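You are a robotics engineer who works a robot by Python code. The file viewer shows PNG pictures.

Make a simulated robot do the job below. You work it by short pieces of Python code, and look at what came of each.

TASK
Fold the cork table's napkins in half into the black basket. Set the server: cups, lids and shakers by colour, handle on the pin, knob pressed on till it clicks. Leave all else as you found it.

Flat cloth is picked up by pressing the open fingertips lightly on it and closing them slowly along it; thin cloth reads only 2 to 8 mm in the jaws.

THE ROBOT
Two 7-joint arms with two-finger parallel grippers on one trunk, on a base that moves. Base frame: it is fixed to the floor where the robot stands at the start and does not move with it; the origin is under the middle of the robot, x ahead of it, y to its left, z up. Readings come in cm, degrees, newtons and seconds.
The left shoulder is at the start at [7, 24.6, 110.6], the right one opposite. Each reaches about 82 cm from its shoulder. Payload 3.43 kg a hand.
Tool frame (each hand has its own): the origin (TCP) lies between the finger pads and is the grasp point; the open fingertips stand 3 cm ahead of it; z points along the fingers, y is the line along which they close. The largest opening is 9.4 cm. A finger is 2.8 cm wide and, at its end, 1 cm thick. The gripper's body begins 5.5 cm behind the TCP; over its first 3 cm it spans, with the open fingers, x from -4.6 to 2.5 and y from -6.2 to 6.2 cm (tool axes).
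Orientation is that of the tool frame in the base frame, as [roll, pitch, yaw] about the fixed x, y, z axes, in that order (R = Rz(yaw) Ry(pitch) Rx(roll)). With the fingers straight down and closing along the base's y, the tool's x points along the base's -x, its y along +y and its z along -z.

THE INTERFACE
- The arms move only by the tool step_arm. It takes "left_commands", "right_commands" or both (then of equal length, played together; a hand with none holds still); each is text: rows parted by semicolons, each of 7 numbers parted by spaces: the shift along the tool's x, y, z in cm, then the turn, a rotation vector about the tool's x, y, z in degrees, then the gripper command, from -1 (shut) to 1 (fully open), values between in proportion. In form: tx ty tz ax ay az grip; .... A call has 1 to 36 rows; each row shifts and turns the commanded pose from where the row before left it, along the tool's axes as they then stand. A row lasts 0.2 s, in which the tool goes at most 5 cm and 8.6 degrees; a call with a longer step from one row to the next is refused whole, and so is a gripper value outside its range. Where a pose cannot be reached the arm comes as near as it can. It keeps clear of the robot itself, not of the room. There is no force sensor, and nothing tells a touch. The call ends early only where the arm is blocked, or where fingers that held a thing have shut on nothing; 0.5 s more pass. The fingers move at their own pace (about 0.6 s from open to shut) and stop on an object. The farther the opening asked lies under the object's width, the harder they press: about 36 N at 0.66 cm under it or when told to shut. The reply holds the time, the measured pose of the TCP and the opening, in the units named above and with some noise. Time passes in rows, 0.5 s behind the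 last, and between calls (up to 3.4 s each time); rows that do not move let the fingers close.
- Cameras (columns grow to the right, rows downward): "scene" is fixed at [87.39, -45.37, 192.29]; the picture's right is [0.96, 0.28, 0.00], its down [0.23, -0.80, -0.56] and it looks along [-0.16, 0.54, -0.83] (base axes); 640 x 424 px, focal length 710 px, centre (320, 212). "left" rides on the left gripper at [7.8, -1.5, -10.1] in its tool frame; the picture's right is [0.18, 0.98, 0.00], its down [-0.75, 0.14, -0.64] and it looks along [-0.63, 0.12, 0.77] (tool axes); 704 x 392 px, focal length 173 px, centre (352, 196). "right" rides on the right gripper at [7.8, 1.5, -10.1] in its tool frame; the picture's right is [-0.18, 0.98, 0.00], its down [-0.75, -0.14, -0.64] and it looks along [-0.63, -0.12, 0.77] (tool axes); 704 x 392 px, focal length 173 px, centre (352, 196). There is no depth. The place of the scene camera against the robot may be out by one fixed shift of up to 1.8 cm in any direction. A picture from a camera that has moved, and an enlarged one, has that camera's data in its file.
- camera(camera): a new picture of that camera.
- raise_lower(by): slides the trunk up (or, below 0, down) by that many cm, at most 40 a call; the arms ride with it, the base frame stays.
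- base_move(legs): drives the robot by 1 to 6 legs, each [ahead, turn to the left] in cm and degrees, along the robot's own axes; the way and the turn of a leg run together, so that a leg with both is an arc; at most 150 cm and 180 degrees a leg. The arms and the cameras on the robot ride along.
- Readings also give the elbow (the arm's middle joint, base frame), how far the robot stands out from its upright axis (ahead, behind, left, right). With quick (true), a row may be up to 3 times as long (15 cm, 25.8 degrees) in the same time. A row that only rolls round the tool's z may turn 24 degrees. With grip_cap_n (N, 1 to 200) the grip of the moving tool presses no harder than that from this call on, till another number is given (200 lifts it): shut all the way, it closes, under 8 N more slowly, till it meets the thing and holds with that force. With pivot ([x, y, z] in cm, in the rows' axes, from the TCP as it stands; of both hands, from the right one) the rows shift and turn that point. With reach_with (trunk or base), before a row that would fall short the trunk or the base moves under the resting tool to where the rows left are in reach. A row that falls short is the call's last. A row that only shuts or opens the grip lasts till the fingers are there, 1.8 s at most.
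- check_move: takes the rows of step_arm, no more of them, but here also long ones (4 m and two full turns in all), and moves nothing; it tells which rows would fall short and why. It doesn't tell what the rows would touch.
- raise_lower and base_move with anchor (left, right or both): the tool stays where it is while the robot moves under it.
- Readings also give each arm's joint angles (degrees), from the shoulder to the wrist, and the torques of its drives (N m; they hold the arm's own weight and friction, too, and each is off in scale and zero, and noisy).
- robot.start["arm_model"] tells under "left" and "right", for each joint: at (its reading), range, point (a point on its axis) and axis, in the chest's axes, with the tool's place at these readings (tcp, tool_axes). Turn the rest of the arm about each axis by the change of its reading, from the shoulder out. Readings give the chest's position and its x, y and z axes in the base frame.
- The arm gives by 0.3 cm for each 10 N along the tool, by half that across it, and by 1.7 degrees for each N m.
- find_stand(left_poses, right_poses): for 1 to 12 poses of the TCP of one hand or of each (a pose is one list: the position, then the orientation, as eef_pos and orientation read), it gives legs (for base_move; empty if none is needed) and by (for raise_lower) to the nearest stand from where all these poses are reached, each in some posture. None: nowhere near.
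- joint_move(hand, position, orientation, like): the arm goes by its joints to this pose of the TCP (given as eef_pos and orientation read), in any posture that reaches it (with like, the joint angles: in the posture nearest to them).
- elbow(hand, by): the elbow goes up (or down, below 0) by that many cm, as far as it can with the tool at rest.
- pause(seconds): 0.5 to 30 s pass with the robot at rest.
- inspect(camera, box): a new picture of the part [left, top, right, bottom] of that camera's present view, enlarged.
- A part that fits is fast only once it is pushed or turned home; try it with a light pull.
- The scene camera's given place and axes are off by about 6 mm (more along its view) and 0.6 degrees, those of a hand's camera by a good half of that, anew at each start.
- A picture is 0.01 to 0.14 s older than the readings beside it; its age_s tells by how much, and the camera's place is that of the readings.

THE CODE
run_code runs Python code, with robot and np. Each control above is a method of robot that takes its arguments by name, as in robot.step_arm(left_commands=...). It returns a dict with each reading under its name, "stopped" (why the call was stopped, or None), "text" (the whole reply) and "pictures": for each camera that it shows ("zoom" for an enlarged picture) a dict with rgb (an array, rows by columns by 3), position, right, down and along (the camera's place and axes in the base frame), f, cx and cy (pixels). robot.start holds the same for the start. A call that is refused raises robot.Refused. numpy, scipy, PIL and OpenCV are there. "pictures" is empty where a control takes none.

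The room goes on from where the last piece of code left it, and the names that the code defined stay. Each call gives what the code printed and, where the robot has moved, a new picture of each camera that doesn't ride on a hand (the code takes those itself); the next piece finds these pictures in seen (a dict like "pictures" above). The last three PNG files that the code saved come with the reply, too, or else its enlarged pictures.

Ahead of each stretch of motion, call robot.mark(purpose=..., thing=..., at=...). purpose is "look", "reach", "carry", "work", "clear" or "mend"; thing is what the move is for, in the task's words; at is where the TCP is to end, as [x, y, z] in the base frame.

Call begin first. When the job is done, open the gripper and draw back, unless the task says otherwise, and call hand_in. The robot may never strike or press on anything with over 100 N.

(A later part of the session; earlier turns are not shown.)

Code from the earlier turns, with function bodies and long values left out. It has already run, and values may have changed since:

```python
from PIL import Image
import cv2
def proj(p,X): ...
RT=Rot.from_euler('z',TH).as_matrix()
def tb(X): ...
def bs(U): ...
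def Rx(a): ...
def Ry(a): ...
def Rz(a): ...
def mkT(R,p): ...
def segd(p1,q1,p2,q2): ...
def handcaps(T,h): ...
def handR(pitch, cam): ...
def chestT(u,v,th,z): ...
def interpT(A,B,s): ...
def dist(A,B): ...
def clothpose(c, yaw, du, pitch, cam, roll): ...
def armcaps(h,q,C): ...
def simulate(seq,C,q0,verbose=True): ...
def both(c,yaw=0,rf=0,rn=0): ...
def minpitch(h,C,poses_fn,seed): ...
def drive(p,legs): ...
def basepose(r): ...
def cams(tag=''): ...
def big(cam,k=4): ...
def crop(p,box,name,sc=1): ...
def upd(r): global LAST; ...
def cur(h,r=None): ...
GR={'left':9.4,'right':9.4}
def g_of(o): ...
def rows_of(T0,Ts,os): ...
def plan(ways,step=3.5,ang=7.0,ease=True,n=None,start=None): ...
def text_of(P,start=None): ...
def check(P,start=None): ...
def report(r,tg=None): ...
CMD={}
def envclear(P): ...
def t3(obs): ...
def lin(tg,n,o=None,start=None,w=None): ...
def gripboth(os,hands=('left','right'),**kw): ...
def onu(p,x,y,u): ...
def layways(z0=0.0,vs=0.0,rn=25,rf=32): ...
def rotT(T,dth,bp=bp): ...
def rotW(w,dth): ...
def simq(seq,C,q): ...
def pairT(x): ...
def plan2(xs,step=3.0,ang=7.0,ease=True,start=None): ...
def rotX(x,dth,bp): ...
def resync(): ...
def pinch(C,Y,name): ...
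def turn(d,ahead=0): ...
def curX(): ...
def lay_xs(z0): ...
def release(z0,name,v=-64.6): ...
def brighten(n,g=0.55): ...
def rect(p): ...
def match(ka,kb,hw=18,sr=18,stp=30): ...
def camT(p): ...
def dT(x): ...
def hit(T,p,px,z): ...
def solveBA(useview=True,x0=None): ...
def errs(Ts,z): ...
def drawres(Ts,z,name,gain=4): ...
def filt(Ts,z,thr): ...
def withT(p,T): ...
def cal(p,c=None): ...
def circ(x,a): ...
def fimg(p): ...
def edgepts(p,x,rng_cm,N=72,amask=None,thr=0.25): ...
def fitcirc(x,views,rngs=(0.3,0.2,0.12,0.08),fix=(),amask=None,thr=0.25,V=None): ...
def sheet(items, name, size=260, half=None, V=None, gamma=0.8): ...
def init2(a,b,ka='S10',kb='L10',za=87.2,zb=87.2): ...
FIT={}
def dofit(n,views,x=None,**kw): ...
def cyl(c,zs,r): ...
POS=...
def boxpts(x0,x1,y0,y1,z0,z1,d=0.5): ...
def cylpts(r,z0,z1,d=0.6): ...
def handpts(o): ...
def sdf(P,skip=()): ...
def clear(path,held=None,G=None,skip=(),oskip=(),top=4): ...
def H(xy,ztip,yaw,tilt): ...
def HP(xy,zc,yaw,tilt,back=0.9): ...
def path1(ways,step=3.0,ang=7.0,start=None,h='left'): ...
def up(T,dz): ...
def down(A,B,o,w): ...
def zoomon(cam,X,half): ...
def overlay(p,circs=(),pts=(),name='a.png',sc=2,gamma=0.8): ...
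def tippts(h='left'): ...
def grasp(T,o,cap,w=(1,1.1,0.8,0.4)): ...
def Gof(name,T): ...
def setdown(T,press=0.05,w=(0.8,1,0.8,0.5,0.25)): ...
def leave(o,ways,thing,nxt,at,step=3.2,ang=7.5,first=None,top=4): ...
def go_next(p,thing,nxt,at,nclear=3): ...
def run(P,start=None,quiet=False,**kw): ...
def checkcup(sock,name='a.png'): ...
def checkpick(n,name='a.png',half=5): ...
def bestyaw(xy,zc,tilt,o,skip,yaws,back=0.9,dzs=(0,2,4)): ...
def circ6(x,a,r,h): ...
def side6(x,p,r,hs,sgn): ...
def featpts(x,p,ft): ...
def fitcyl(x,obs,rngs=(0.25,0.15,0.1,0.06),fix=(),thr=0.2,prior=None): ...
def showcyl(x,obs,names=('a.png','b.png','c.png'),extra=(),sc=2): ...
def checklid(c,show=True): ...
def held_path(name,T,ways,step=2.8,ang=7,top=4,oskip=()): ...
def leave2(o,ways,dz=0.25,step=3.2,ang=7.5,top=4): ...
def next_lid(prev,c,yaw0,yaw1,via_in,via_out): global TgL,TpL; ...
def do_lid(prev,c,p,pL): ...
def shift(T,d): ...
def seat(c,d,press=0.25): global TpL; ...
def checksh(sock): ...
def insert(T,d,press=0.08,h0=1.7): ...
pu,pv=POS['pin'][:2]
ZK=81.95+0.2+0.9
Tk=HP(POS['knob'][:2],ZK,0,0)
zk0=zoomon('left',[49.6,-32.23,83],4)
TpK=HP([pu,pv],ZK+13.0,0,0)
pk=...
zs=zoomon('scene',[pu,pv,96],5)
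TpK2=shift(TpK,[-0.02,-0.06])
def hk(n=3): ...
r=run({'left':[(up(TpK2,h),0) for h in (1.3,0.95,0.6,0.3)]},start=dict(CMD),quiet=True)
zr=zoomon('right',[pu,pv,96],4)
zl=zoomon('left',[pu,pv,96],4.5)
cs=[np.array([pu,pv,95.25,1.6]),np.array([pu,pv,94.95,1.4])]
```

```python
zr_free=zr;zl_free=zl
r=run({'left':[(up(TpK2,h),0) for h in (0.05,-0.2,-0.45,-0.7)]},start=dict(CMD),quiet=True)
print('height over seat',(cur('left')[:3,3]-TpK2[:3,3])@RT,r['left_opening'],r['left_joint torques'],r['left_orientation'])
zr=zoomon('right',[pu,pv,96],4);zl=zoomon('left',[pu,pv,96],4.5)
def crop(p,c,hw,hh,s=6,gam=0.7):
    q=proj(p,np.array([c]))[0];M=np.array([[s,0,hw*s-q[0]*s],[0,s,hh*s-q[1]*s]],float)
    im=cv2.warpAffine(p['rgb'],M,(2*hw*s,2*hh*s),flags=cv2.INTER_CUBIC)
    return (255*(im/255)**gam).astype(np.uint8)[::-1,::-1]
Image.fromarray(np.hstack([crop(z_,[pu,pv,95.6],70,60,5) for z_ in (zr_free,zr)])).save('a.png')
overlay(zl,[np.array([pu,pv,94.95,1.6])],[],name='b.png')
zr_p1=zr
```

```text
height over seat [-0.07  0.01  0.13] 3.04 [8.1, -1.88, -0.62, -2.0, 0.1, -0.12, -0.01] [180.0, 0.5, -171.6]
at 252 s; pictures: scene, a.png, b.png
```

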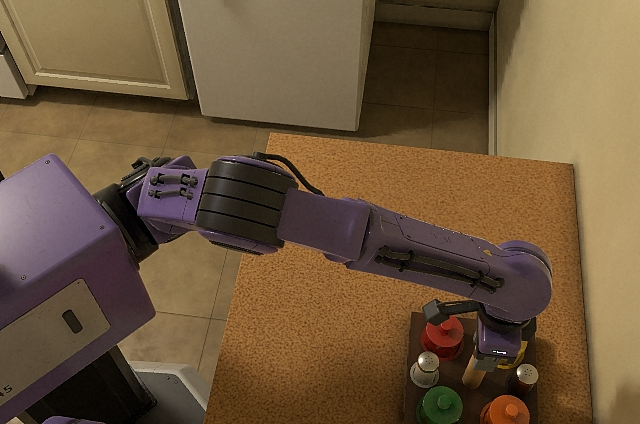

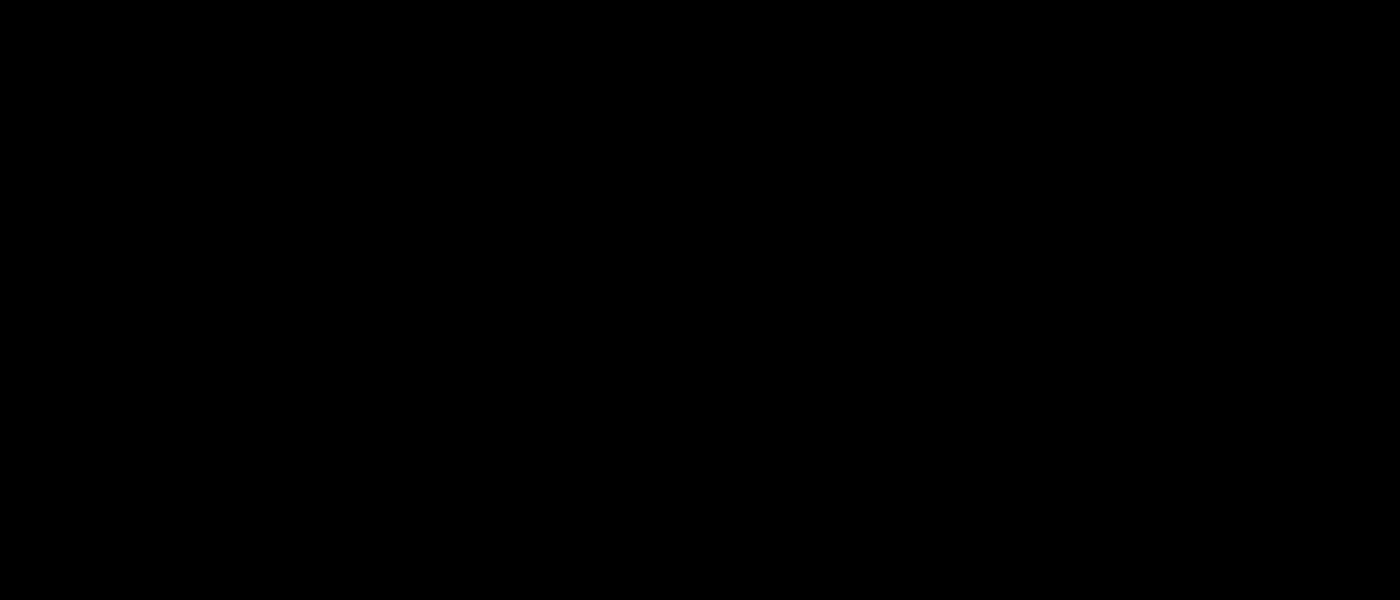

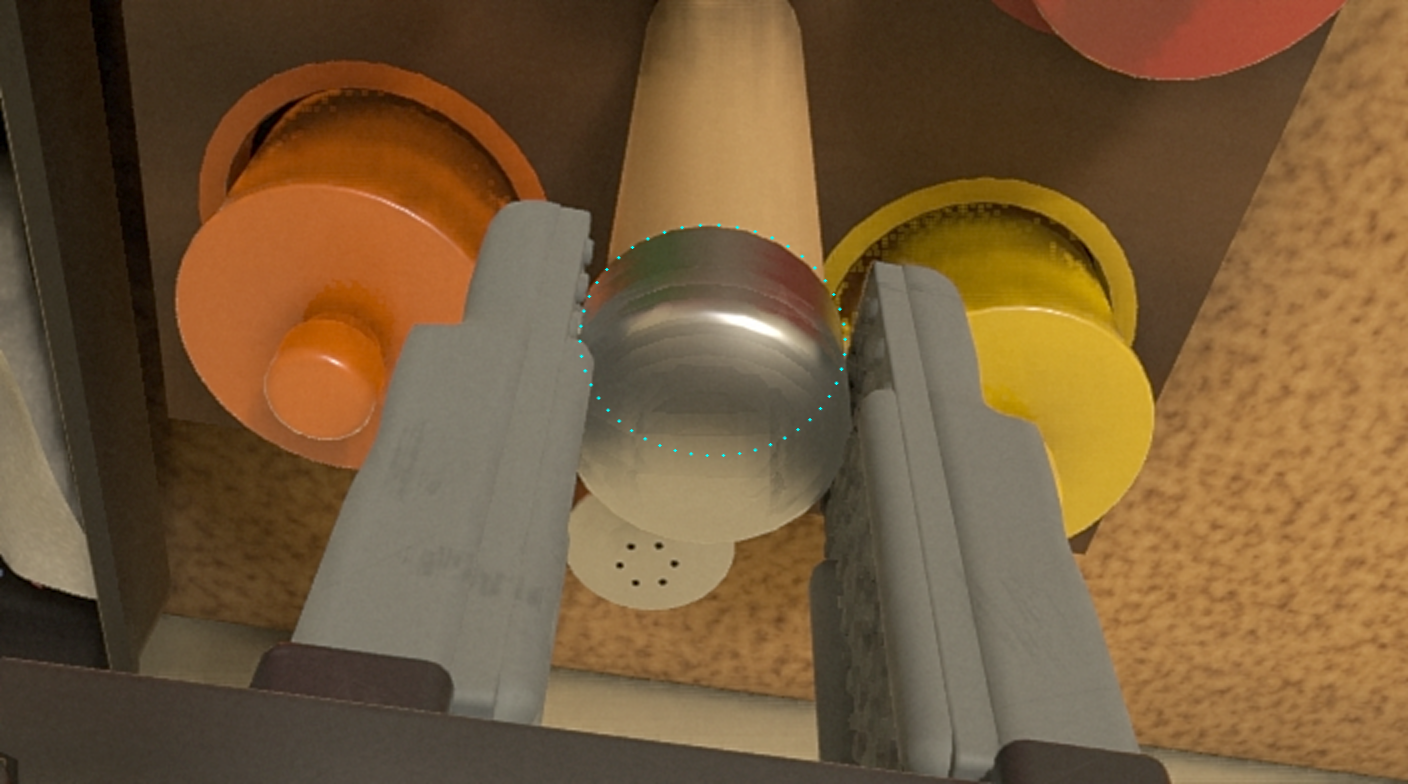

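```python
def crop(p,c,hw,hh,s=6,gam=0.7):
    q=proj(p,np.array([bs(np.array(c,float))]))[0];M=np.array([[s,0,hw*s-q[0]*s],[0,s,hh*s-q[1]*s]],float)
    im=cv2.warpAffine(p['rgb'],M,(2*hw*s,2*hh*s),flags=cv2.INTER_CUBIC)
    return (255*(im/255)**gam).astype(np.uint8)[::-1,::-1]
Image.fromarray(np.hstack([crop(z_,[pu,pv,95.6],70,60,5) for z_ in (zr_free,zr)])).save('a.png')
am=robot.start['arm_model']['left'];print(am.keys() if isinstance(am,dict) else am)
print(am)
```

```text
dict_keys(['at', 'range', 'point', 'axis', 'slides', 'tcp', 'tool_axes'])
{'at': [160.6, -15.37, -28.53, 108.4, 45.77, -74.3, -15.0], 'range': [[-66.0, 170.0], [-23.0, 147.0], [-147.0, 147.0], [2.0, 144.0], [-164.0, 164.0], [-164.0, 164.0], [-172.0, 172.0]], 'point': [[6.98, 17.71, 0.01], [6.98, 24.63, 0.01], [9.76, 22.33, 7.91], [18.83, 18.33, 25.83], [28.3, 23.59, 23.41], [44.8, 35.43, 13.16], [44.81, 35.44, 7.66]], 'axis': [[0.0, -1.0, 0.0001], [-0.9433, 0.0, 0.3319], [-0.3201, 0.265, -0.9096], [-0.3733, 0.8471, 0.3781], [-0.7252, -0.5207, 0.4506], [0.2218, -0.8379, 0.4988], [-0.002, -0.0022, 1.0]], 'slides': [False, False, False, False, False, False, False], 'tcp': [44.84, 35.47, -5.84], 'tool_axes': [[-1.0, 0.0017, -0.002], [0.0017, 1.0, 0.0022], [0.002, 0.0022, -1.0]]}
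at 252 s; pictures: a.png
```

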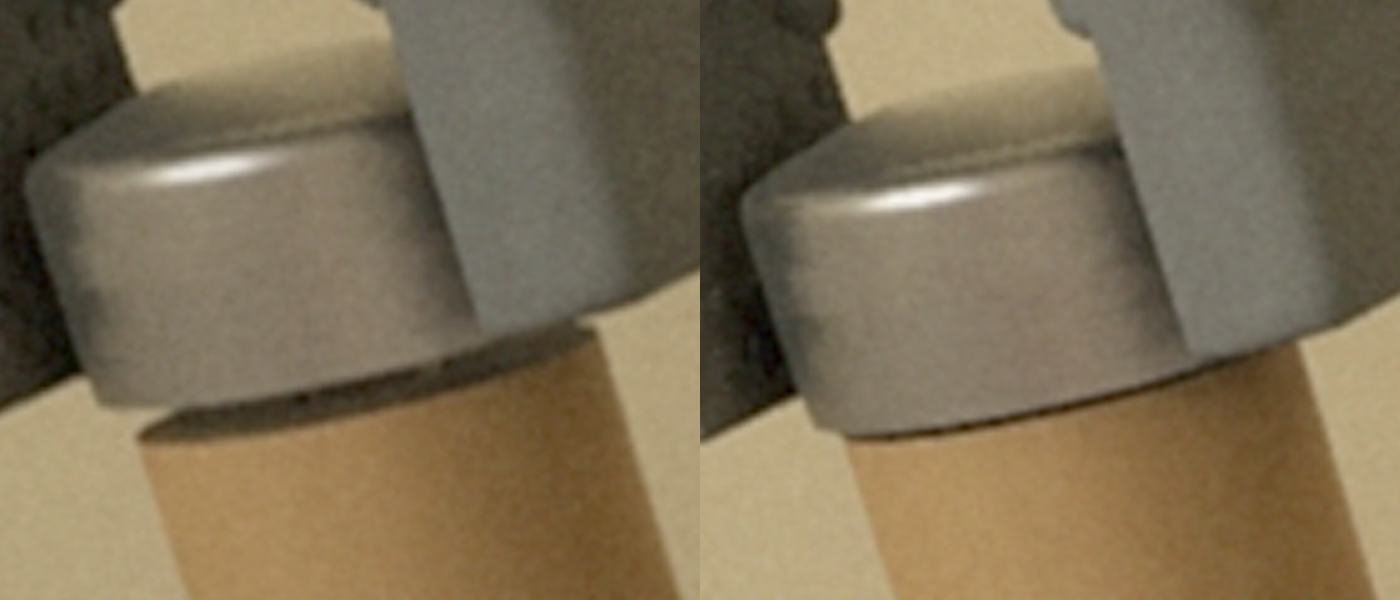

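```python
from scipy.spatial.transform import Rotation as Ro
def jac(q):
    pts=np.array(am['point'],float);ax=np.array(am['axis'],float);t=np.array(am['tcp'],float)
    for i in range(7):
        R_=Ro.from_rotvec(ax[i]/np.linalg.norm(ax[i])*np.radians(q[i]-am['at'][i])).as_matrix()
        pts[i+1:]=(pts[i+1:]-pts[i])@R_.T+pts[i];ax[i+1:]=ax[i+1:]@R_.T;t=R_@(t-pts[i])+pts[i]
    return np.cross(ax,t-pts)/100,t
J,t=jac(r['left_joint angles']);print(t,J[:,2])
TQ0=np.array([14.49,-4.62,-3.51,-6.79,0.08,0.23,0.08])
def force(r):
    J,_=jac(r['left_joint angles']);d=np.array(r['left_joint torques'])-TQ0
    return np.round(np.linalg.lstsq(J,d,rcond=None)[0],1),np.round(d[:4]/J[:4,2],1)
print(force(r))
```

```text
[ 48.95  48.18 -12.57] [ 0.42 -0.18 -0.17 -0.27  0.    0.   -0.  ]
(array([ -1.9,  -1.7, -14.9]), array([-15.2, -15.5, -17.3, -18. ]))
at 252 s; pictures: none, as the robot has not moved
```

```python
r=run({'left':[(up(TpK2,h),0) for h in (-0.95,-1.2,-1.45)]},start=dict(CMD),quiet=True)
print('height over seat',(cur('left')[:3,3]-TpK2[:3,3])@RT,r['left_opening'],r['left_joint torques'],r['left_orientation'],force(r))
zr=zoomon('right',[pu,pv,96],4);zl=zoomon('left',[pu,pv,96],4.5)
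Image.fromarray(np.hstack([crop(z_,[pu,pv,95.6],70,60,5) for z_ in (zr_p1,zr)])).save('a.png')
overlay(zl,[np.array([pu,pv,94.95,1.6])],[],name='b.png')
zr_p2=zr
```

```text
height over seat [-0.1  -0.01 -0.31] 3.06 [5.09, -0.93, 0.28, -0.18, 0.28, -0.04, 0.07] [180.0, 0.8, -171.7] (array([ -1.8,  -1.5, -21.8]), array([-22.4, -21.1, -22.7, -25. ]))
at 253 s; pictures: scene, a.png, b.png
```

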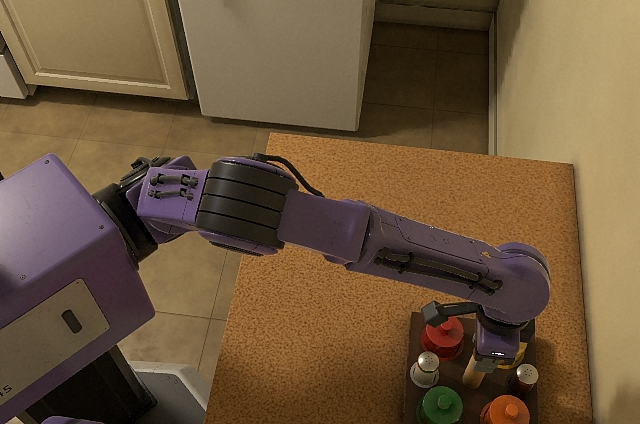

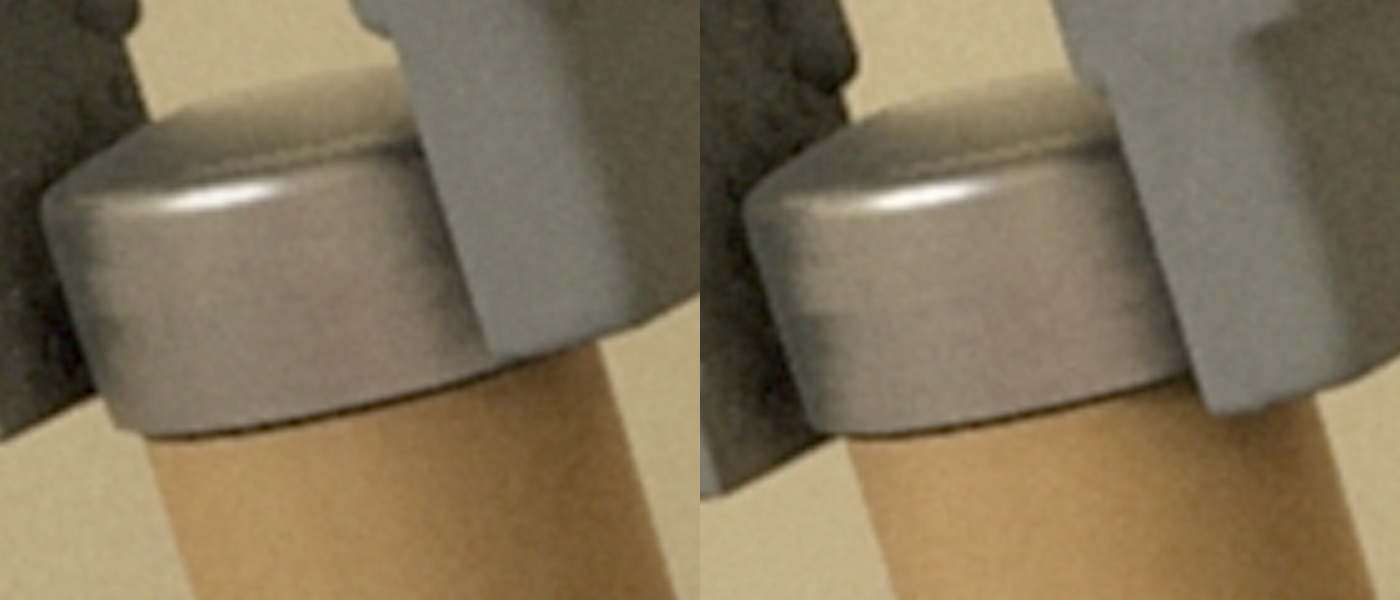

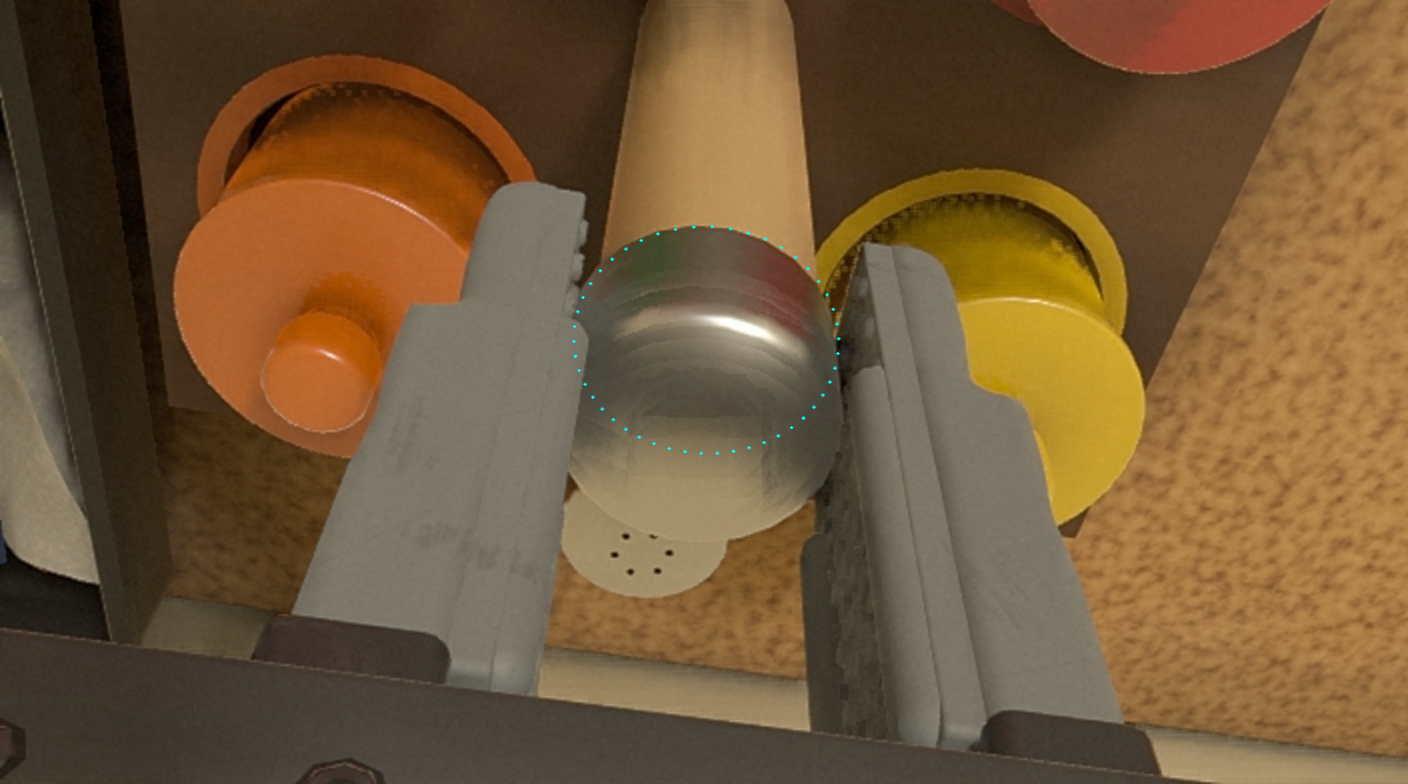

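```python
r=run({'left':[(up(TpK2,h),0) for h in (-0.9,-0.4,-0.15,-0.03)]},start=dict(CMD),quiet=True)
print('height over seat',(cur('left')[:3,3]-TpK2[:3,3])@RT,r['left_opening'],r['left_joint torques'],r['left_orientation'],force(r))
zr=zoomon('right',[pu,pv,96],4);zl=zoomon('left',[pu,pv,96],4.5)
Image.fromarray(np.hstack([crop(z_,[pu,pv,95.6],70,60,5) for z_ in (zr_p2,zr)])).save('a.png')
overlay(zl,[np.array([pu,pv,94.95,1.6])],[],name='b.png')
zr_p3=zr
```

```text
height over seat [-0.05  0.02  0.02] 3.02 [15.49, -4.85, -4.02, -6.87, 0.01, -0.11, 0.03] [-180.0, 0.0, -171.6] (array([-1.8, -0.7,  2.8]), array([2.4, 1.3, 3. , 0.3]))
at 254 s; pictures: scene, a.png, b.png
```

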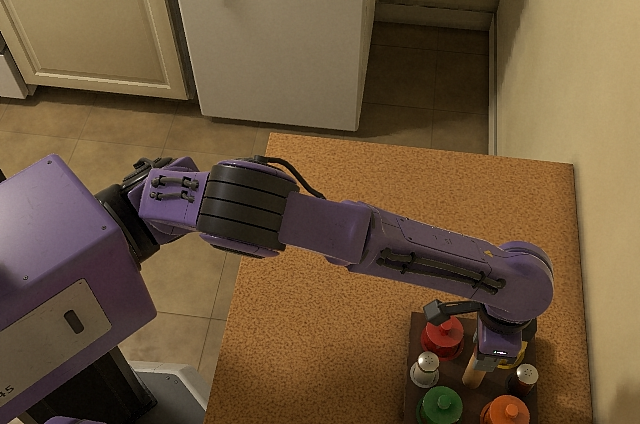

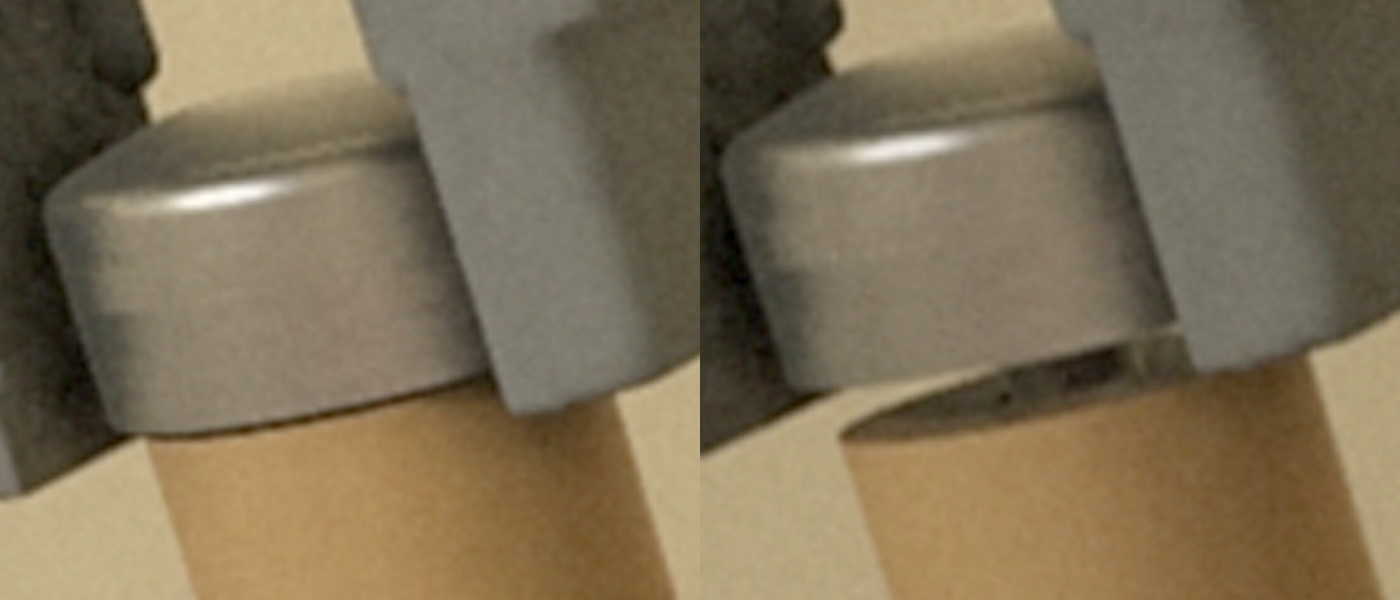

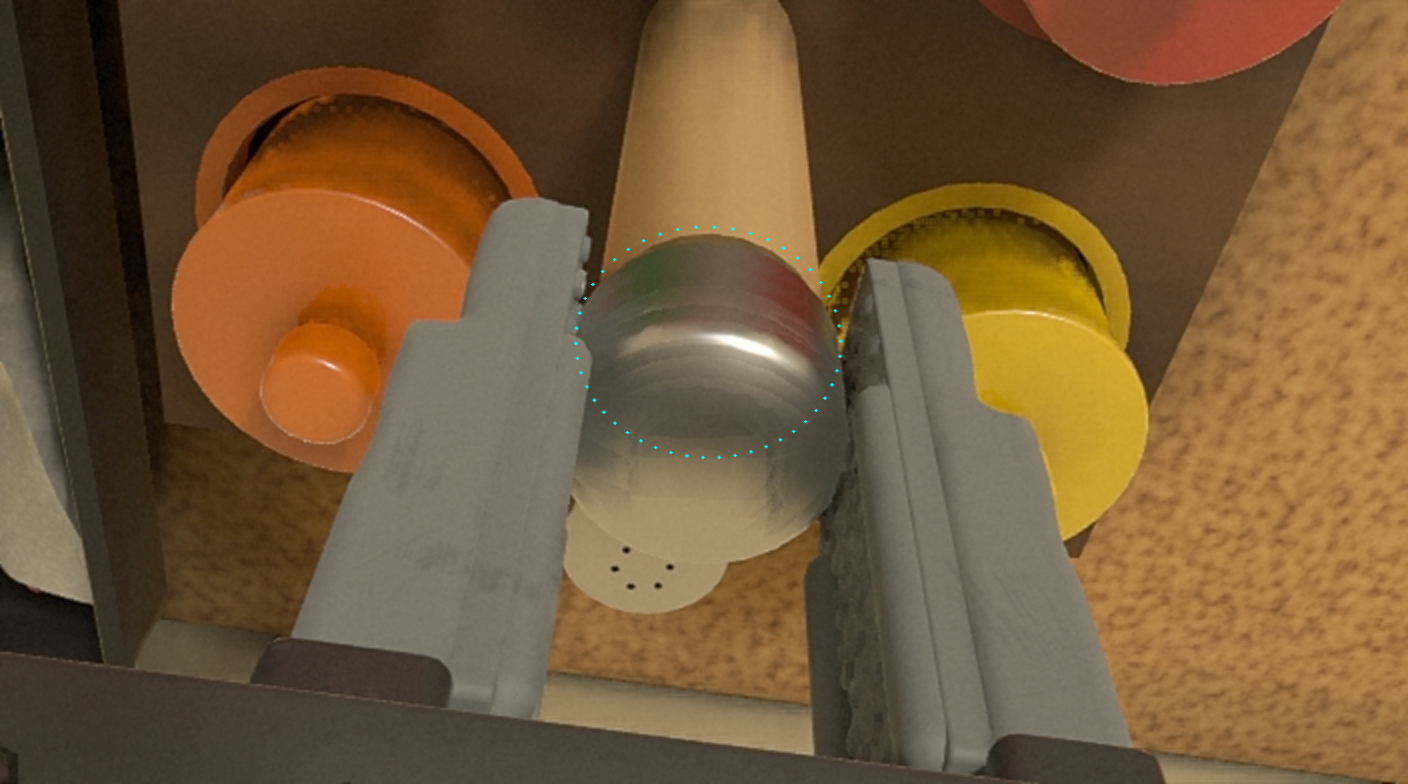

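```python
def cropov(p,c,pts,hw=70,hh=60,s=5):
    im=np.ascontiguousarray(crop(p,c,hw,hh,s));q0=proj(p,np.array([bs(np.array(c,float))]))[0]
    for P_ in pts:
        q=(proj(p,np.array([bs(np.array(P_,float))]))[0]-q0)*s
        cv2.circle(im,(int(hw*s-q[0]),int(hh*s-q[1])),2,(0,255,255),-1)
    return im
pts=[[pu,pv,z_] for z_ in np.arange(97.0,97.61,0.2)]+[[pu+1.6*np.cos(a),pv+1.6*np.sin(a),95.07] for a in np.linspace(0,6.28,40)]
Image.fromarray(np.hstack([cropov(z_,[pu,pv,96.1],pts) for z_ in (zr_p1,zr_p2)])).save('a.png')
```

```text
at 254 s; pictures: a.png
```

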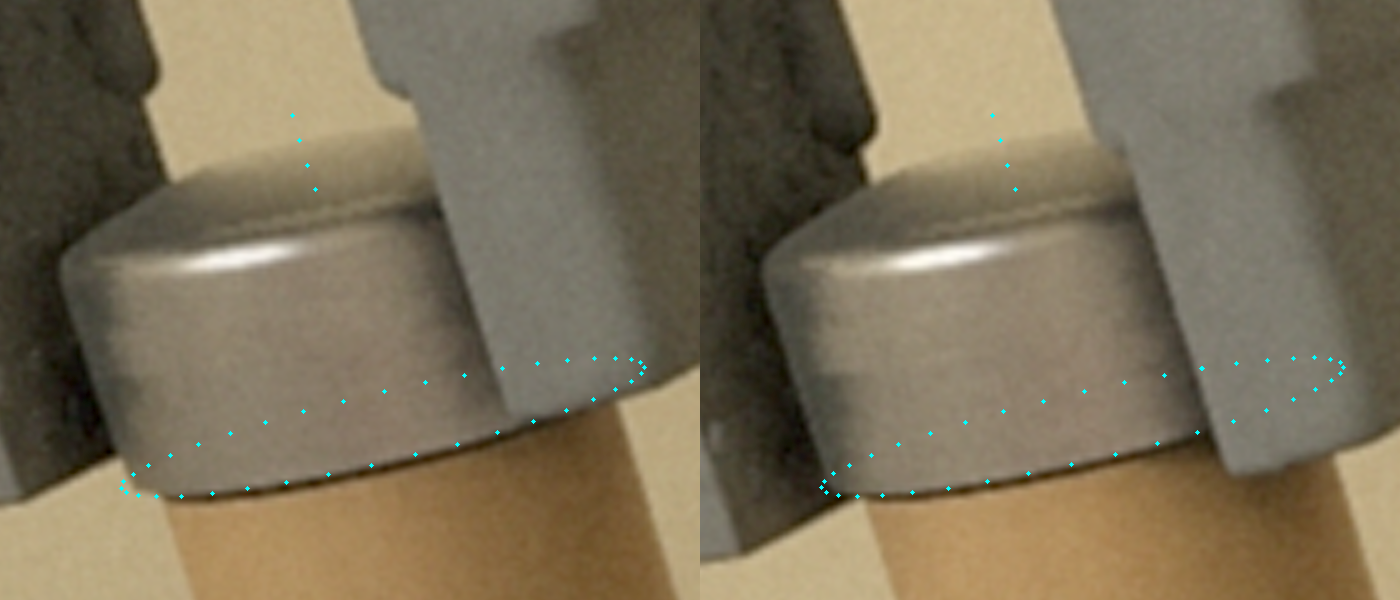

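```python
robot.mark(purpose='work',thing='knob',at=list(map(float,up(TpK2,-0.36)[:3,3])))
r=run({'left':[(up(TpK2,h),0) for h in (0.8,1.6,1.8,1.2,0.7,0.3,-0.1,-0.38)]},start=dict(CMD),quiet=True)
print('height over seat',(cur('left')[:3,3]-TpK2[:3,3])@RT,r['left_opening'],r['left_orientation'],force(r))
zr=zoomon('right',[pu,pv,96],4)
Image.fromarray(np.hstack([cropov(z_,[pu,pv,96.1],pts) for z_ in (zr_p2,zr)])).save('a.png')
```

```text
height over seat [-0.05  0.02 -0.28] 3.02 [-179.9, 0.1, -171.6] (array([-3. , -2.5,  1.4]), array([ 0.2,  4.1, -0.5, -4.2]))
at 256 s; pictures: scene, a.png
```

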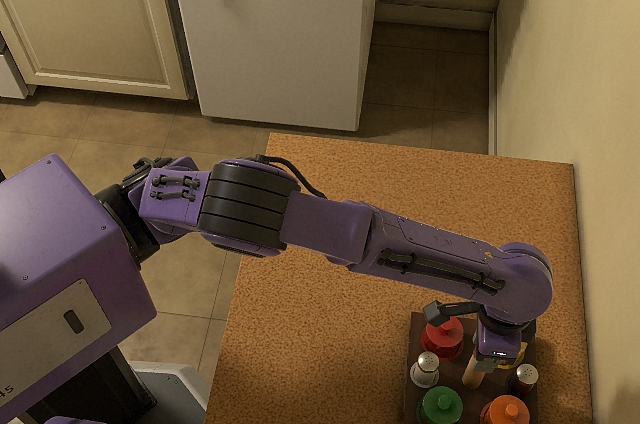

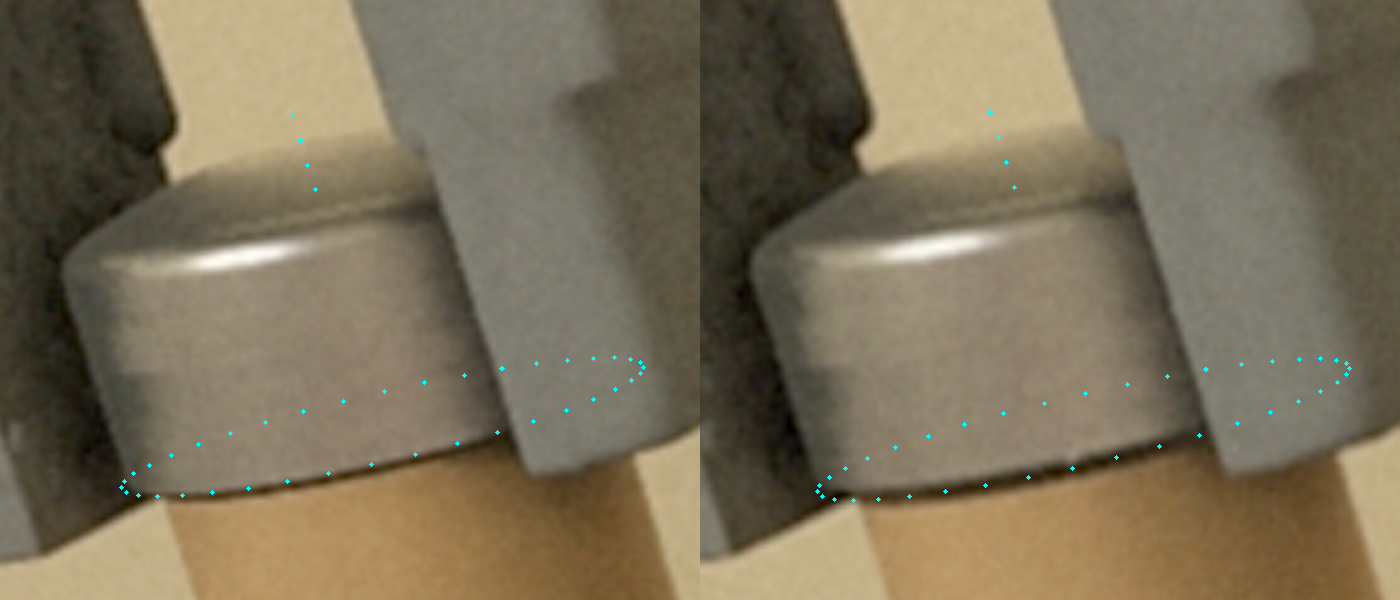

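```python
zr_rest=zr
P=[(up(TpK2,-0.3),3.8),(up(TpK2,1.0),3.8),(up(TpK2,2.3),3.8),(up(TpK2,2.8),3.8),(up(TpK2,2.8),0)]
robot.mark(purpose='work',thing='knob',at=list(map(float,up(TpK2,2.1)[:3,3])))
r=run({'left':P},start=dict(CMD),quiet=True)
print('h',(cur('left')[:3,3]-TpK2[:3,3])@RT,r['left_opening'],force(r),r['time'])
zr=zoomon('right',[pu,pv,96],4)
a_=cropov(zr,[pu,pv,96.6],pts)
if r['left_opening']<0.3:
    r=run({'left':[(up(TpK2,h),0) for h in (2.35,2.0,1.6,1.2,0.8,0.45)]},start=dict(CMD),quiet=True)
    print('h',(cur('left')[:3,3]-TpK2[:3,3])@RT,r['left_opening'],r['left_orientation'],force(r),r['time'])
    zr=zoomon('right',[pu,pv,96],4);zl=zoomon('left',[pu,pv,97],4.5)
    overlay(zl,[np.array([pu,pv,95.07,1.6])],[],name='b.png')
Image.fromarray(np.hstack([a_,cropov(zr,[pu,pv,96.6],pts)])).save('a.png')
```

```text
h [-0.08 -0.02  2.79] 0.0 (array([-2.9, -2.4,  2.6]), array([ 1.7,  5.4,  1.2, -2.2])) 258.1
h [-0.19 -0.02  2.09] 0.0 [179.9, 1.2, -171.7] (array([ -1.7,  -1.5, -31.5]), array([-32.3, -30.7, -32.5, -33.7])) 259.8
at 260 s; pictures: scene, b.png, a.png
```

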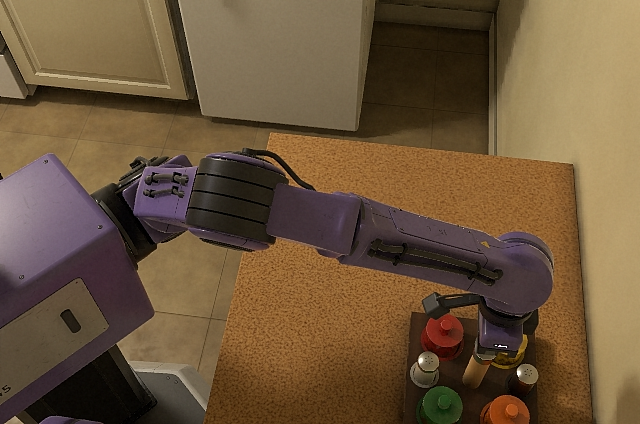

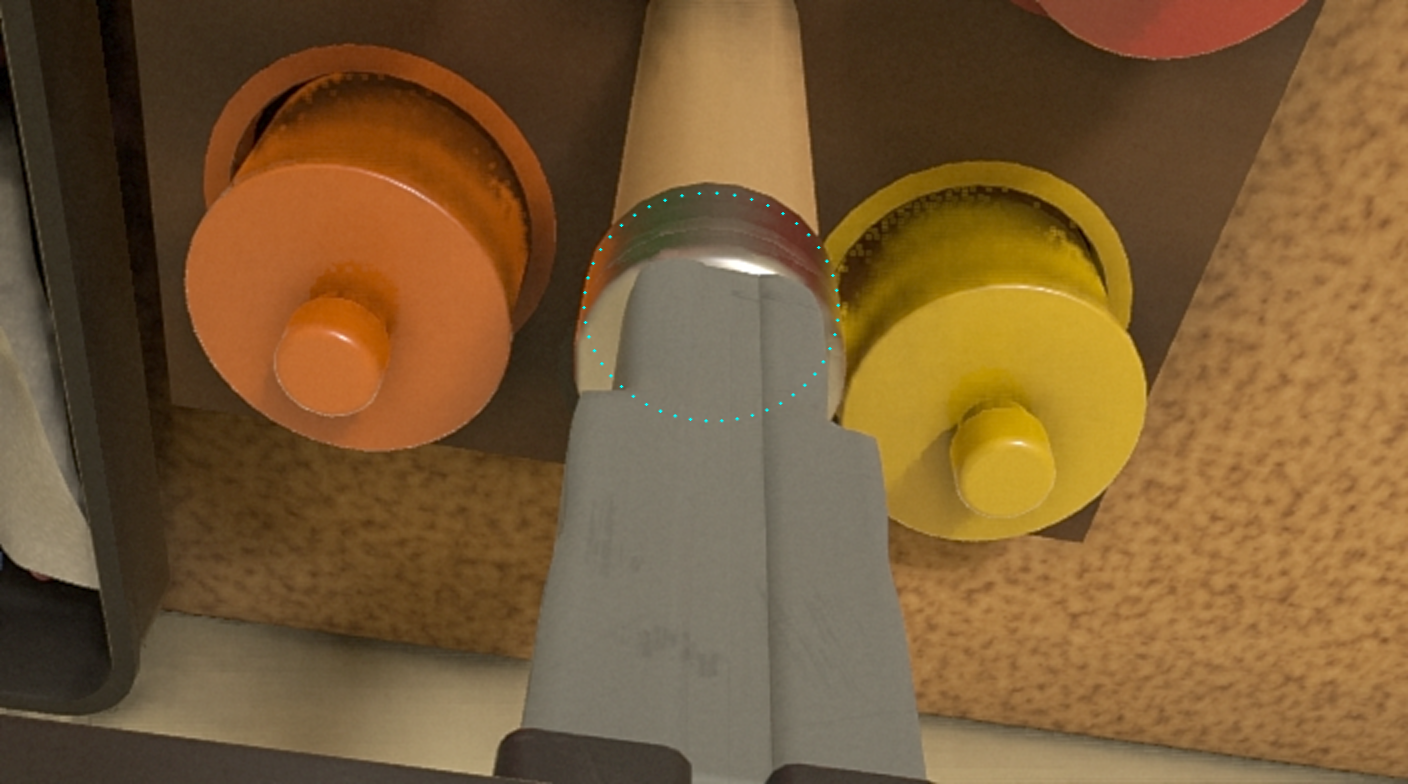

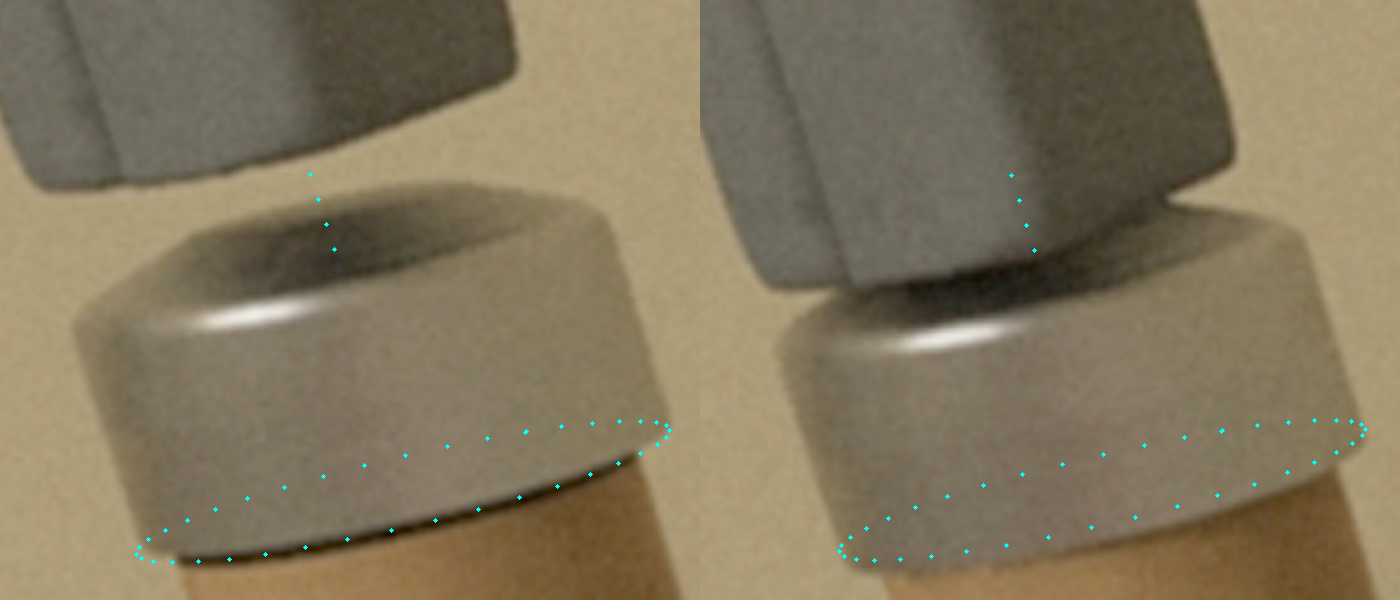

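```python
zr_in=zr
robot.mark(purpose='work',thing='knob',at=list(map(float,up(TpK2,0.0)[:3,3])))
P=[(up(TpK2,1.3),0),(up(TpK2,2.2),0),(up(TpK2,2.6),0),(up(TpK2,2.7),4.2),(up(TpK2,2.7),4.2),(up(TpK2,2.3),4.2),(up(TpK2,1.2),4.2),(up(TpK2,0.3),4.2),(up(TpK2,0.0),4.2)]
r=run({'left':P[:4]},start=dict(CMD),quiet=True)
print('h',(cur('left')[:3,3]-TpK2[:3,3])@RT,r['left_opening'],r['time'])
zr=zoomon('right',[pu,pv,96],4);a_=cropov(zr,[pu,pv,96.1],pts)
Image.fromarray(np.hstack([cropov(zr_in,[pu,pv,96.1],pts),a_])).save('a.png')
zs=zoomon('scene',[pu,pv,88],14);overlay(zs,[FIT['sock_white'],FIT['sock_black']],[],name='b.png')
```

```text
h [ 0.02 -0.03  2.7 ] 4.21 261.0
at 261 s; pictures: scene, a.png, b.png
```

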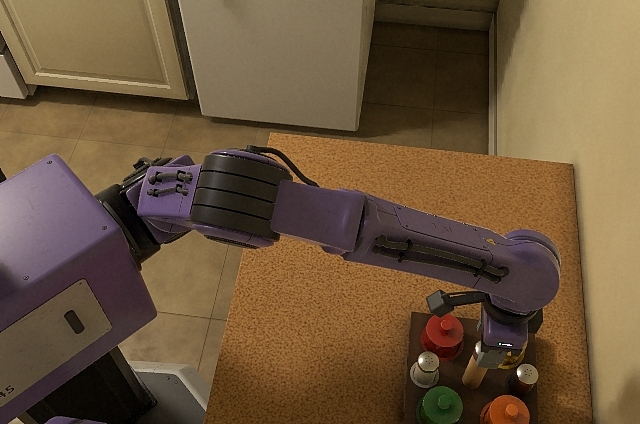

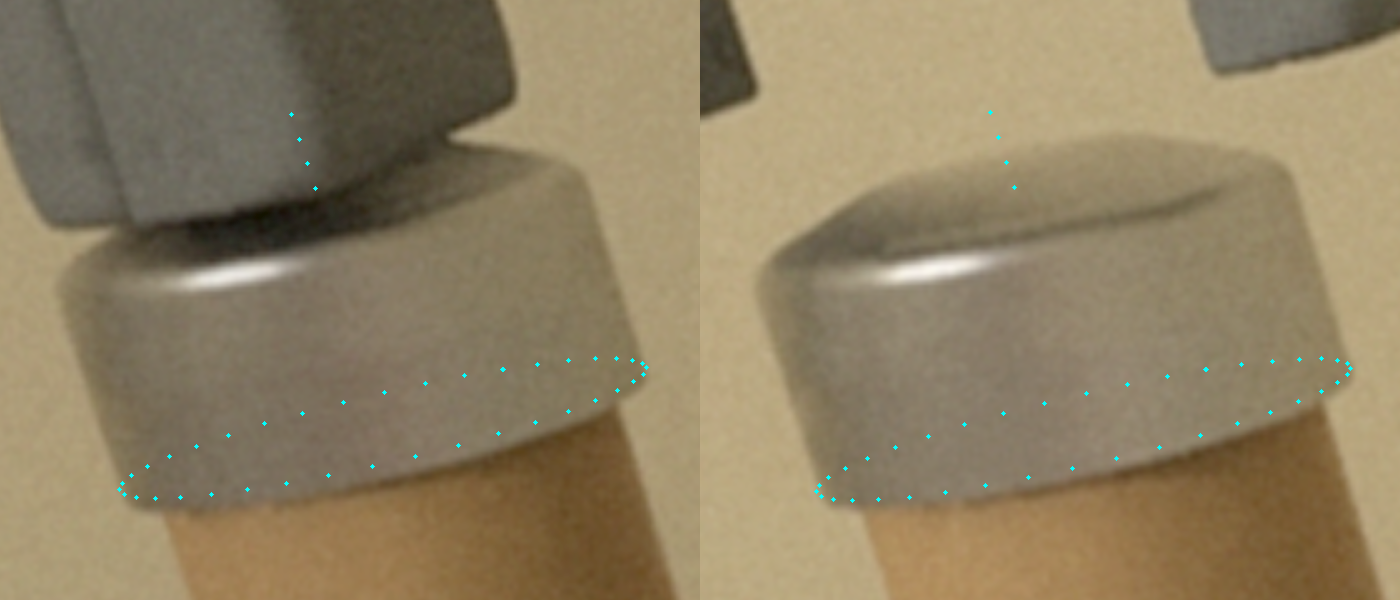

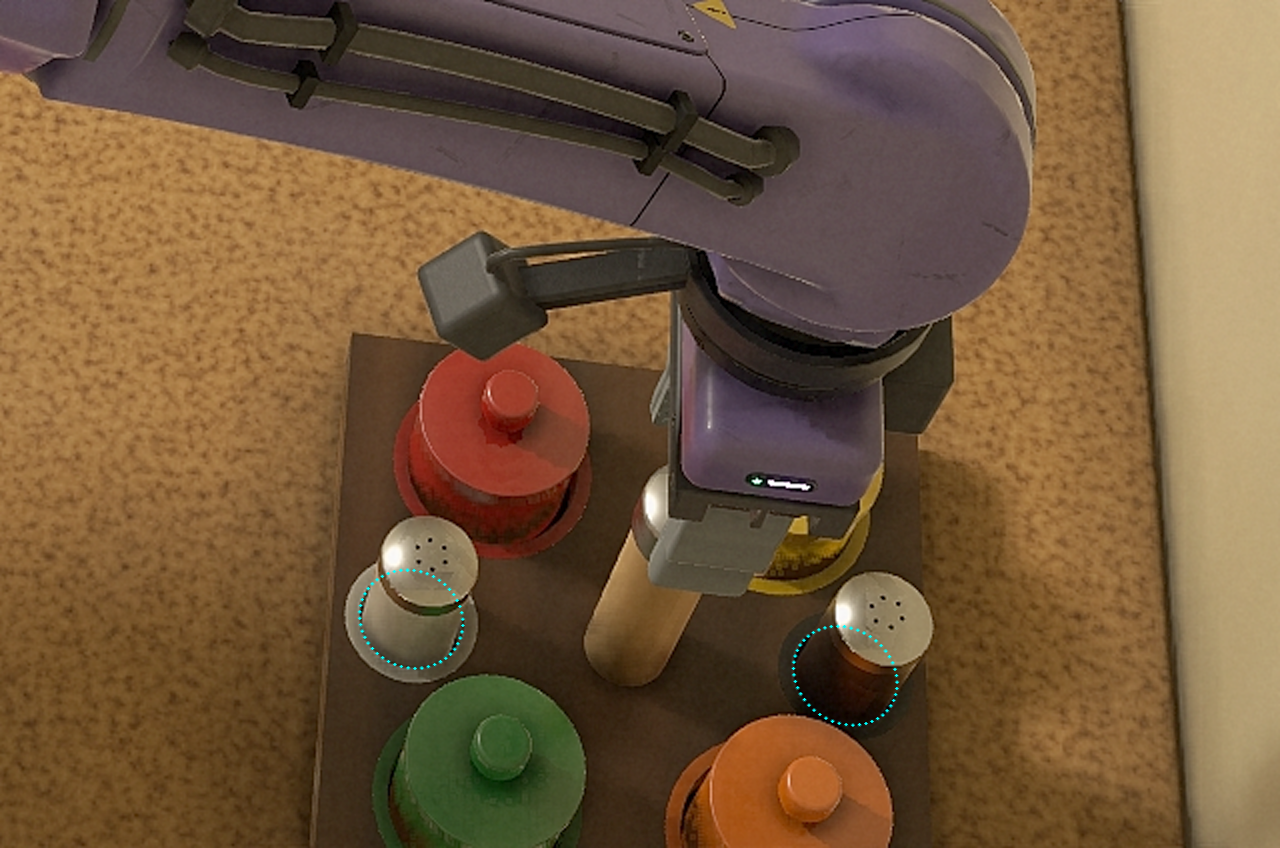

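```python
zr_home=zr
r=run({'left':[(up(TpK2,h),4.2) for h in (2.0,1.0,0.3,0.05)]},start=dict(CMD),quiet=True)
r=upd(robot.step_arm(left_commands='0 0 0 0 0 0 -1',grip_cap_n=14));GR['left']=0
h0=(cur('left')[:3,3]-TpK2[:3,3])@RT;print('grip',h0,r['left_opening'],force(r))
r=run({'left':[(up(TpK2,h),0) for h in (0.2,0.33)]},start=dict(CMD),quiet=True)
print('pull',(cur('left')[:3,3]-TpK2[:3,3])@RT,r['left_opening'],force(r),r['time'])
zr=zoomon('right',[pu,pv,96],4)
Image.fromarray(np.hstack([cropov(z_,[pu,pv,96.1],pts) for z_ in (zr_home,zr)])).save('a.png')
```

```text
grip [-0.    0.04  0.07] 3.08 (array([-1.7, -1.3,  0.9]), array([ 0.5,  0.6, -0.4, -2.1]))
pull [-0.    0.04  0.07] 3.08 (array([-1. , -0.7,  9. ]), array([8.8, 8.9, 8.2, 7.1])) 263.9
at 264 s; pictures: scene, a.png
```

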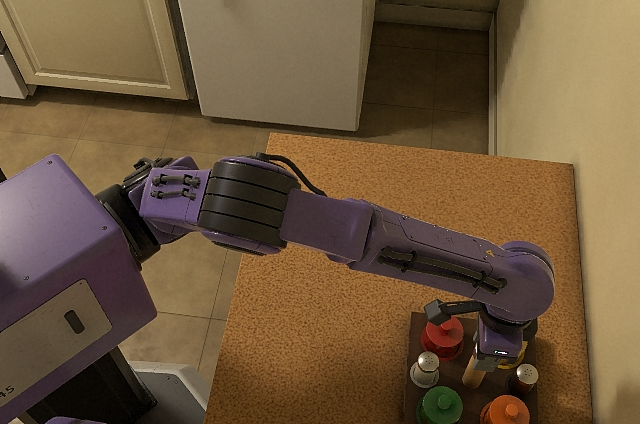

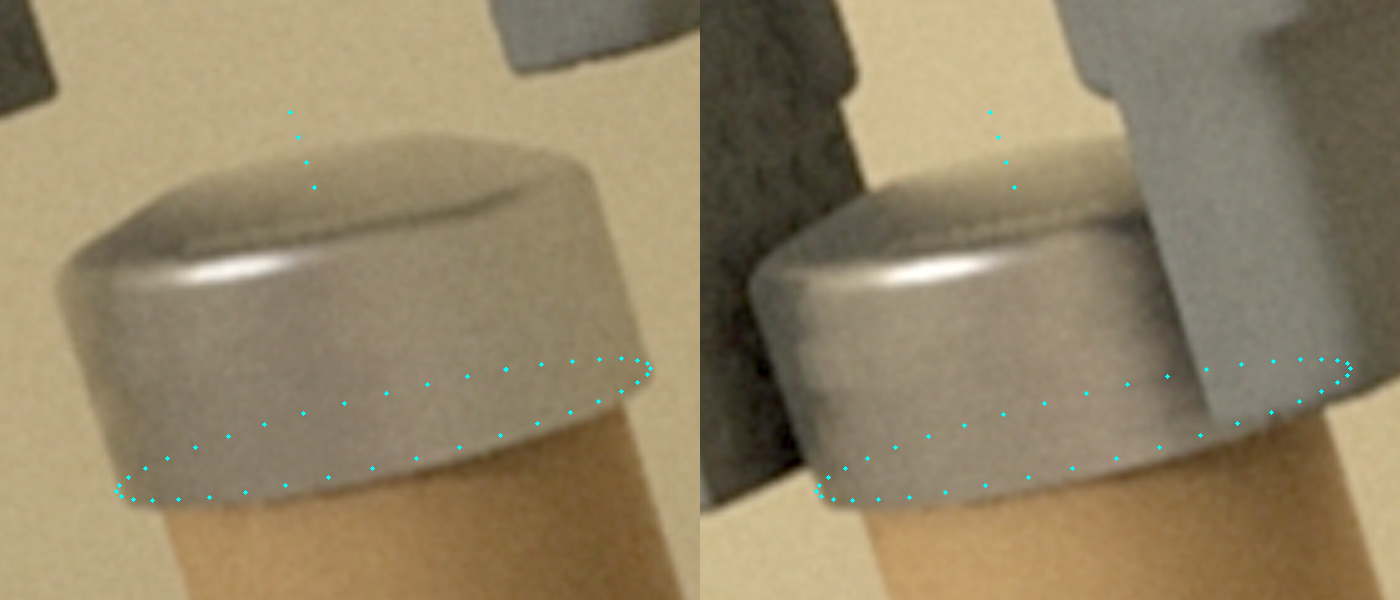

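```python
POS['knob']=np.array([pu,pv,94.97])
Tend=HP([20,-32],103,-10,22)
T0=up(TpK2,0.07)
pp=path1([(up(T0,3.6),5.0),(HP([34,-43.5],102.5,-3,7),6.5),(Tend,7.0)],step=3.2,ang=7,start=T0)
P=[(T0,4.6)]+pp
print(len(P),clear(P,top=4));check({'left':P},dict(CMD))
robot.mark(purpose='clear',thing='knob',at=list(map(float,Tend[:3,3])))
GR['left']=4.6
pp=path1([(up(T0,3.6),5.0),(HP([34,-43.5],102.5,-3,7),6.5),(Tend,7.0)],step=3.2,ang=7,start=T0)
P=[(T0,4.6)]+pp
print([round(o,1) for _,o in P],clear(P,top=4))
r=run({'left':P},start=dict(CMD),quiet=True)
print(r['time'],tb(cur('left')[:3,3]),r['left_opening'],r['stopped'])
zs=zoomon('scene',[42,-52,86],15);overlay(zs,[],[],name='a.png')
zr=zoomon('right',[pu,pv-4,90],16);overlay(zr,[],[],name='b.png')
zl=zoomon('left',[pu,pv-6,89],18);overlay(zl,[],[],name='c.png')
```

```text
13 [('hand-knob', (-0.34, 1)), ('hand-pin', (0.54, 1)), ('hand-handle', (0.88, 0)), ('hand-lid_green', (5.79, 0))]
13 rows
left hand would fall short: row 10, 11, 12, 13 (row 10: the arm would meet the robot's body; short by 2.9 cm and 3.0 degrees; the last pose is in reach with the trunk moved by -5.0 cm; with reach_with the robot looks for a place from which the rows are in reach)
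[4.6, np.float64(4.7), np.float64(5.0), np.float64(5.6), np.float64(6.1), np.float64(6.5), np.float64(6.6), np.float64(6.7), np.float64(6.8), np.float64(6.8), np.float64(6.9), np.float64(7.0), np.float64(7.0)] [('hand-knob', (0.68, 0)), ('hand-handle', (0.88, 0)), ('hand-pin', (1.84, 0)), ('hand-lid_green', (5.79, 0))]
266.4 [ 26.28 -37.76 104.86] 6.79 None
at 266 s; pictures: scene, a.png, b.png, c.png
```

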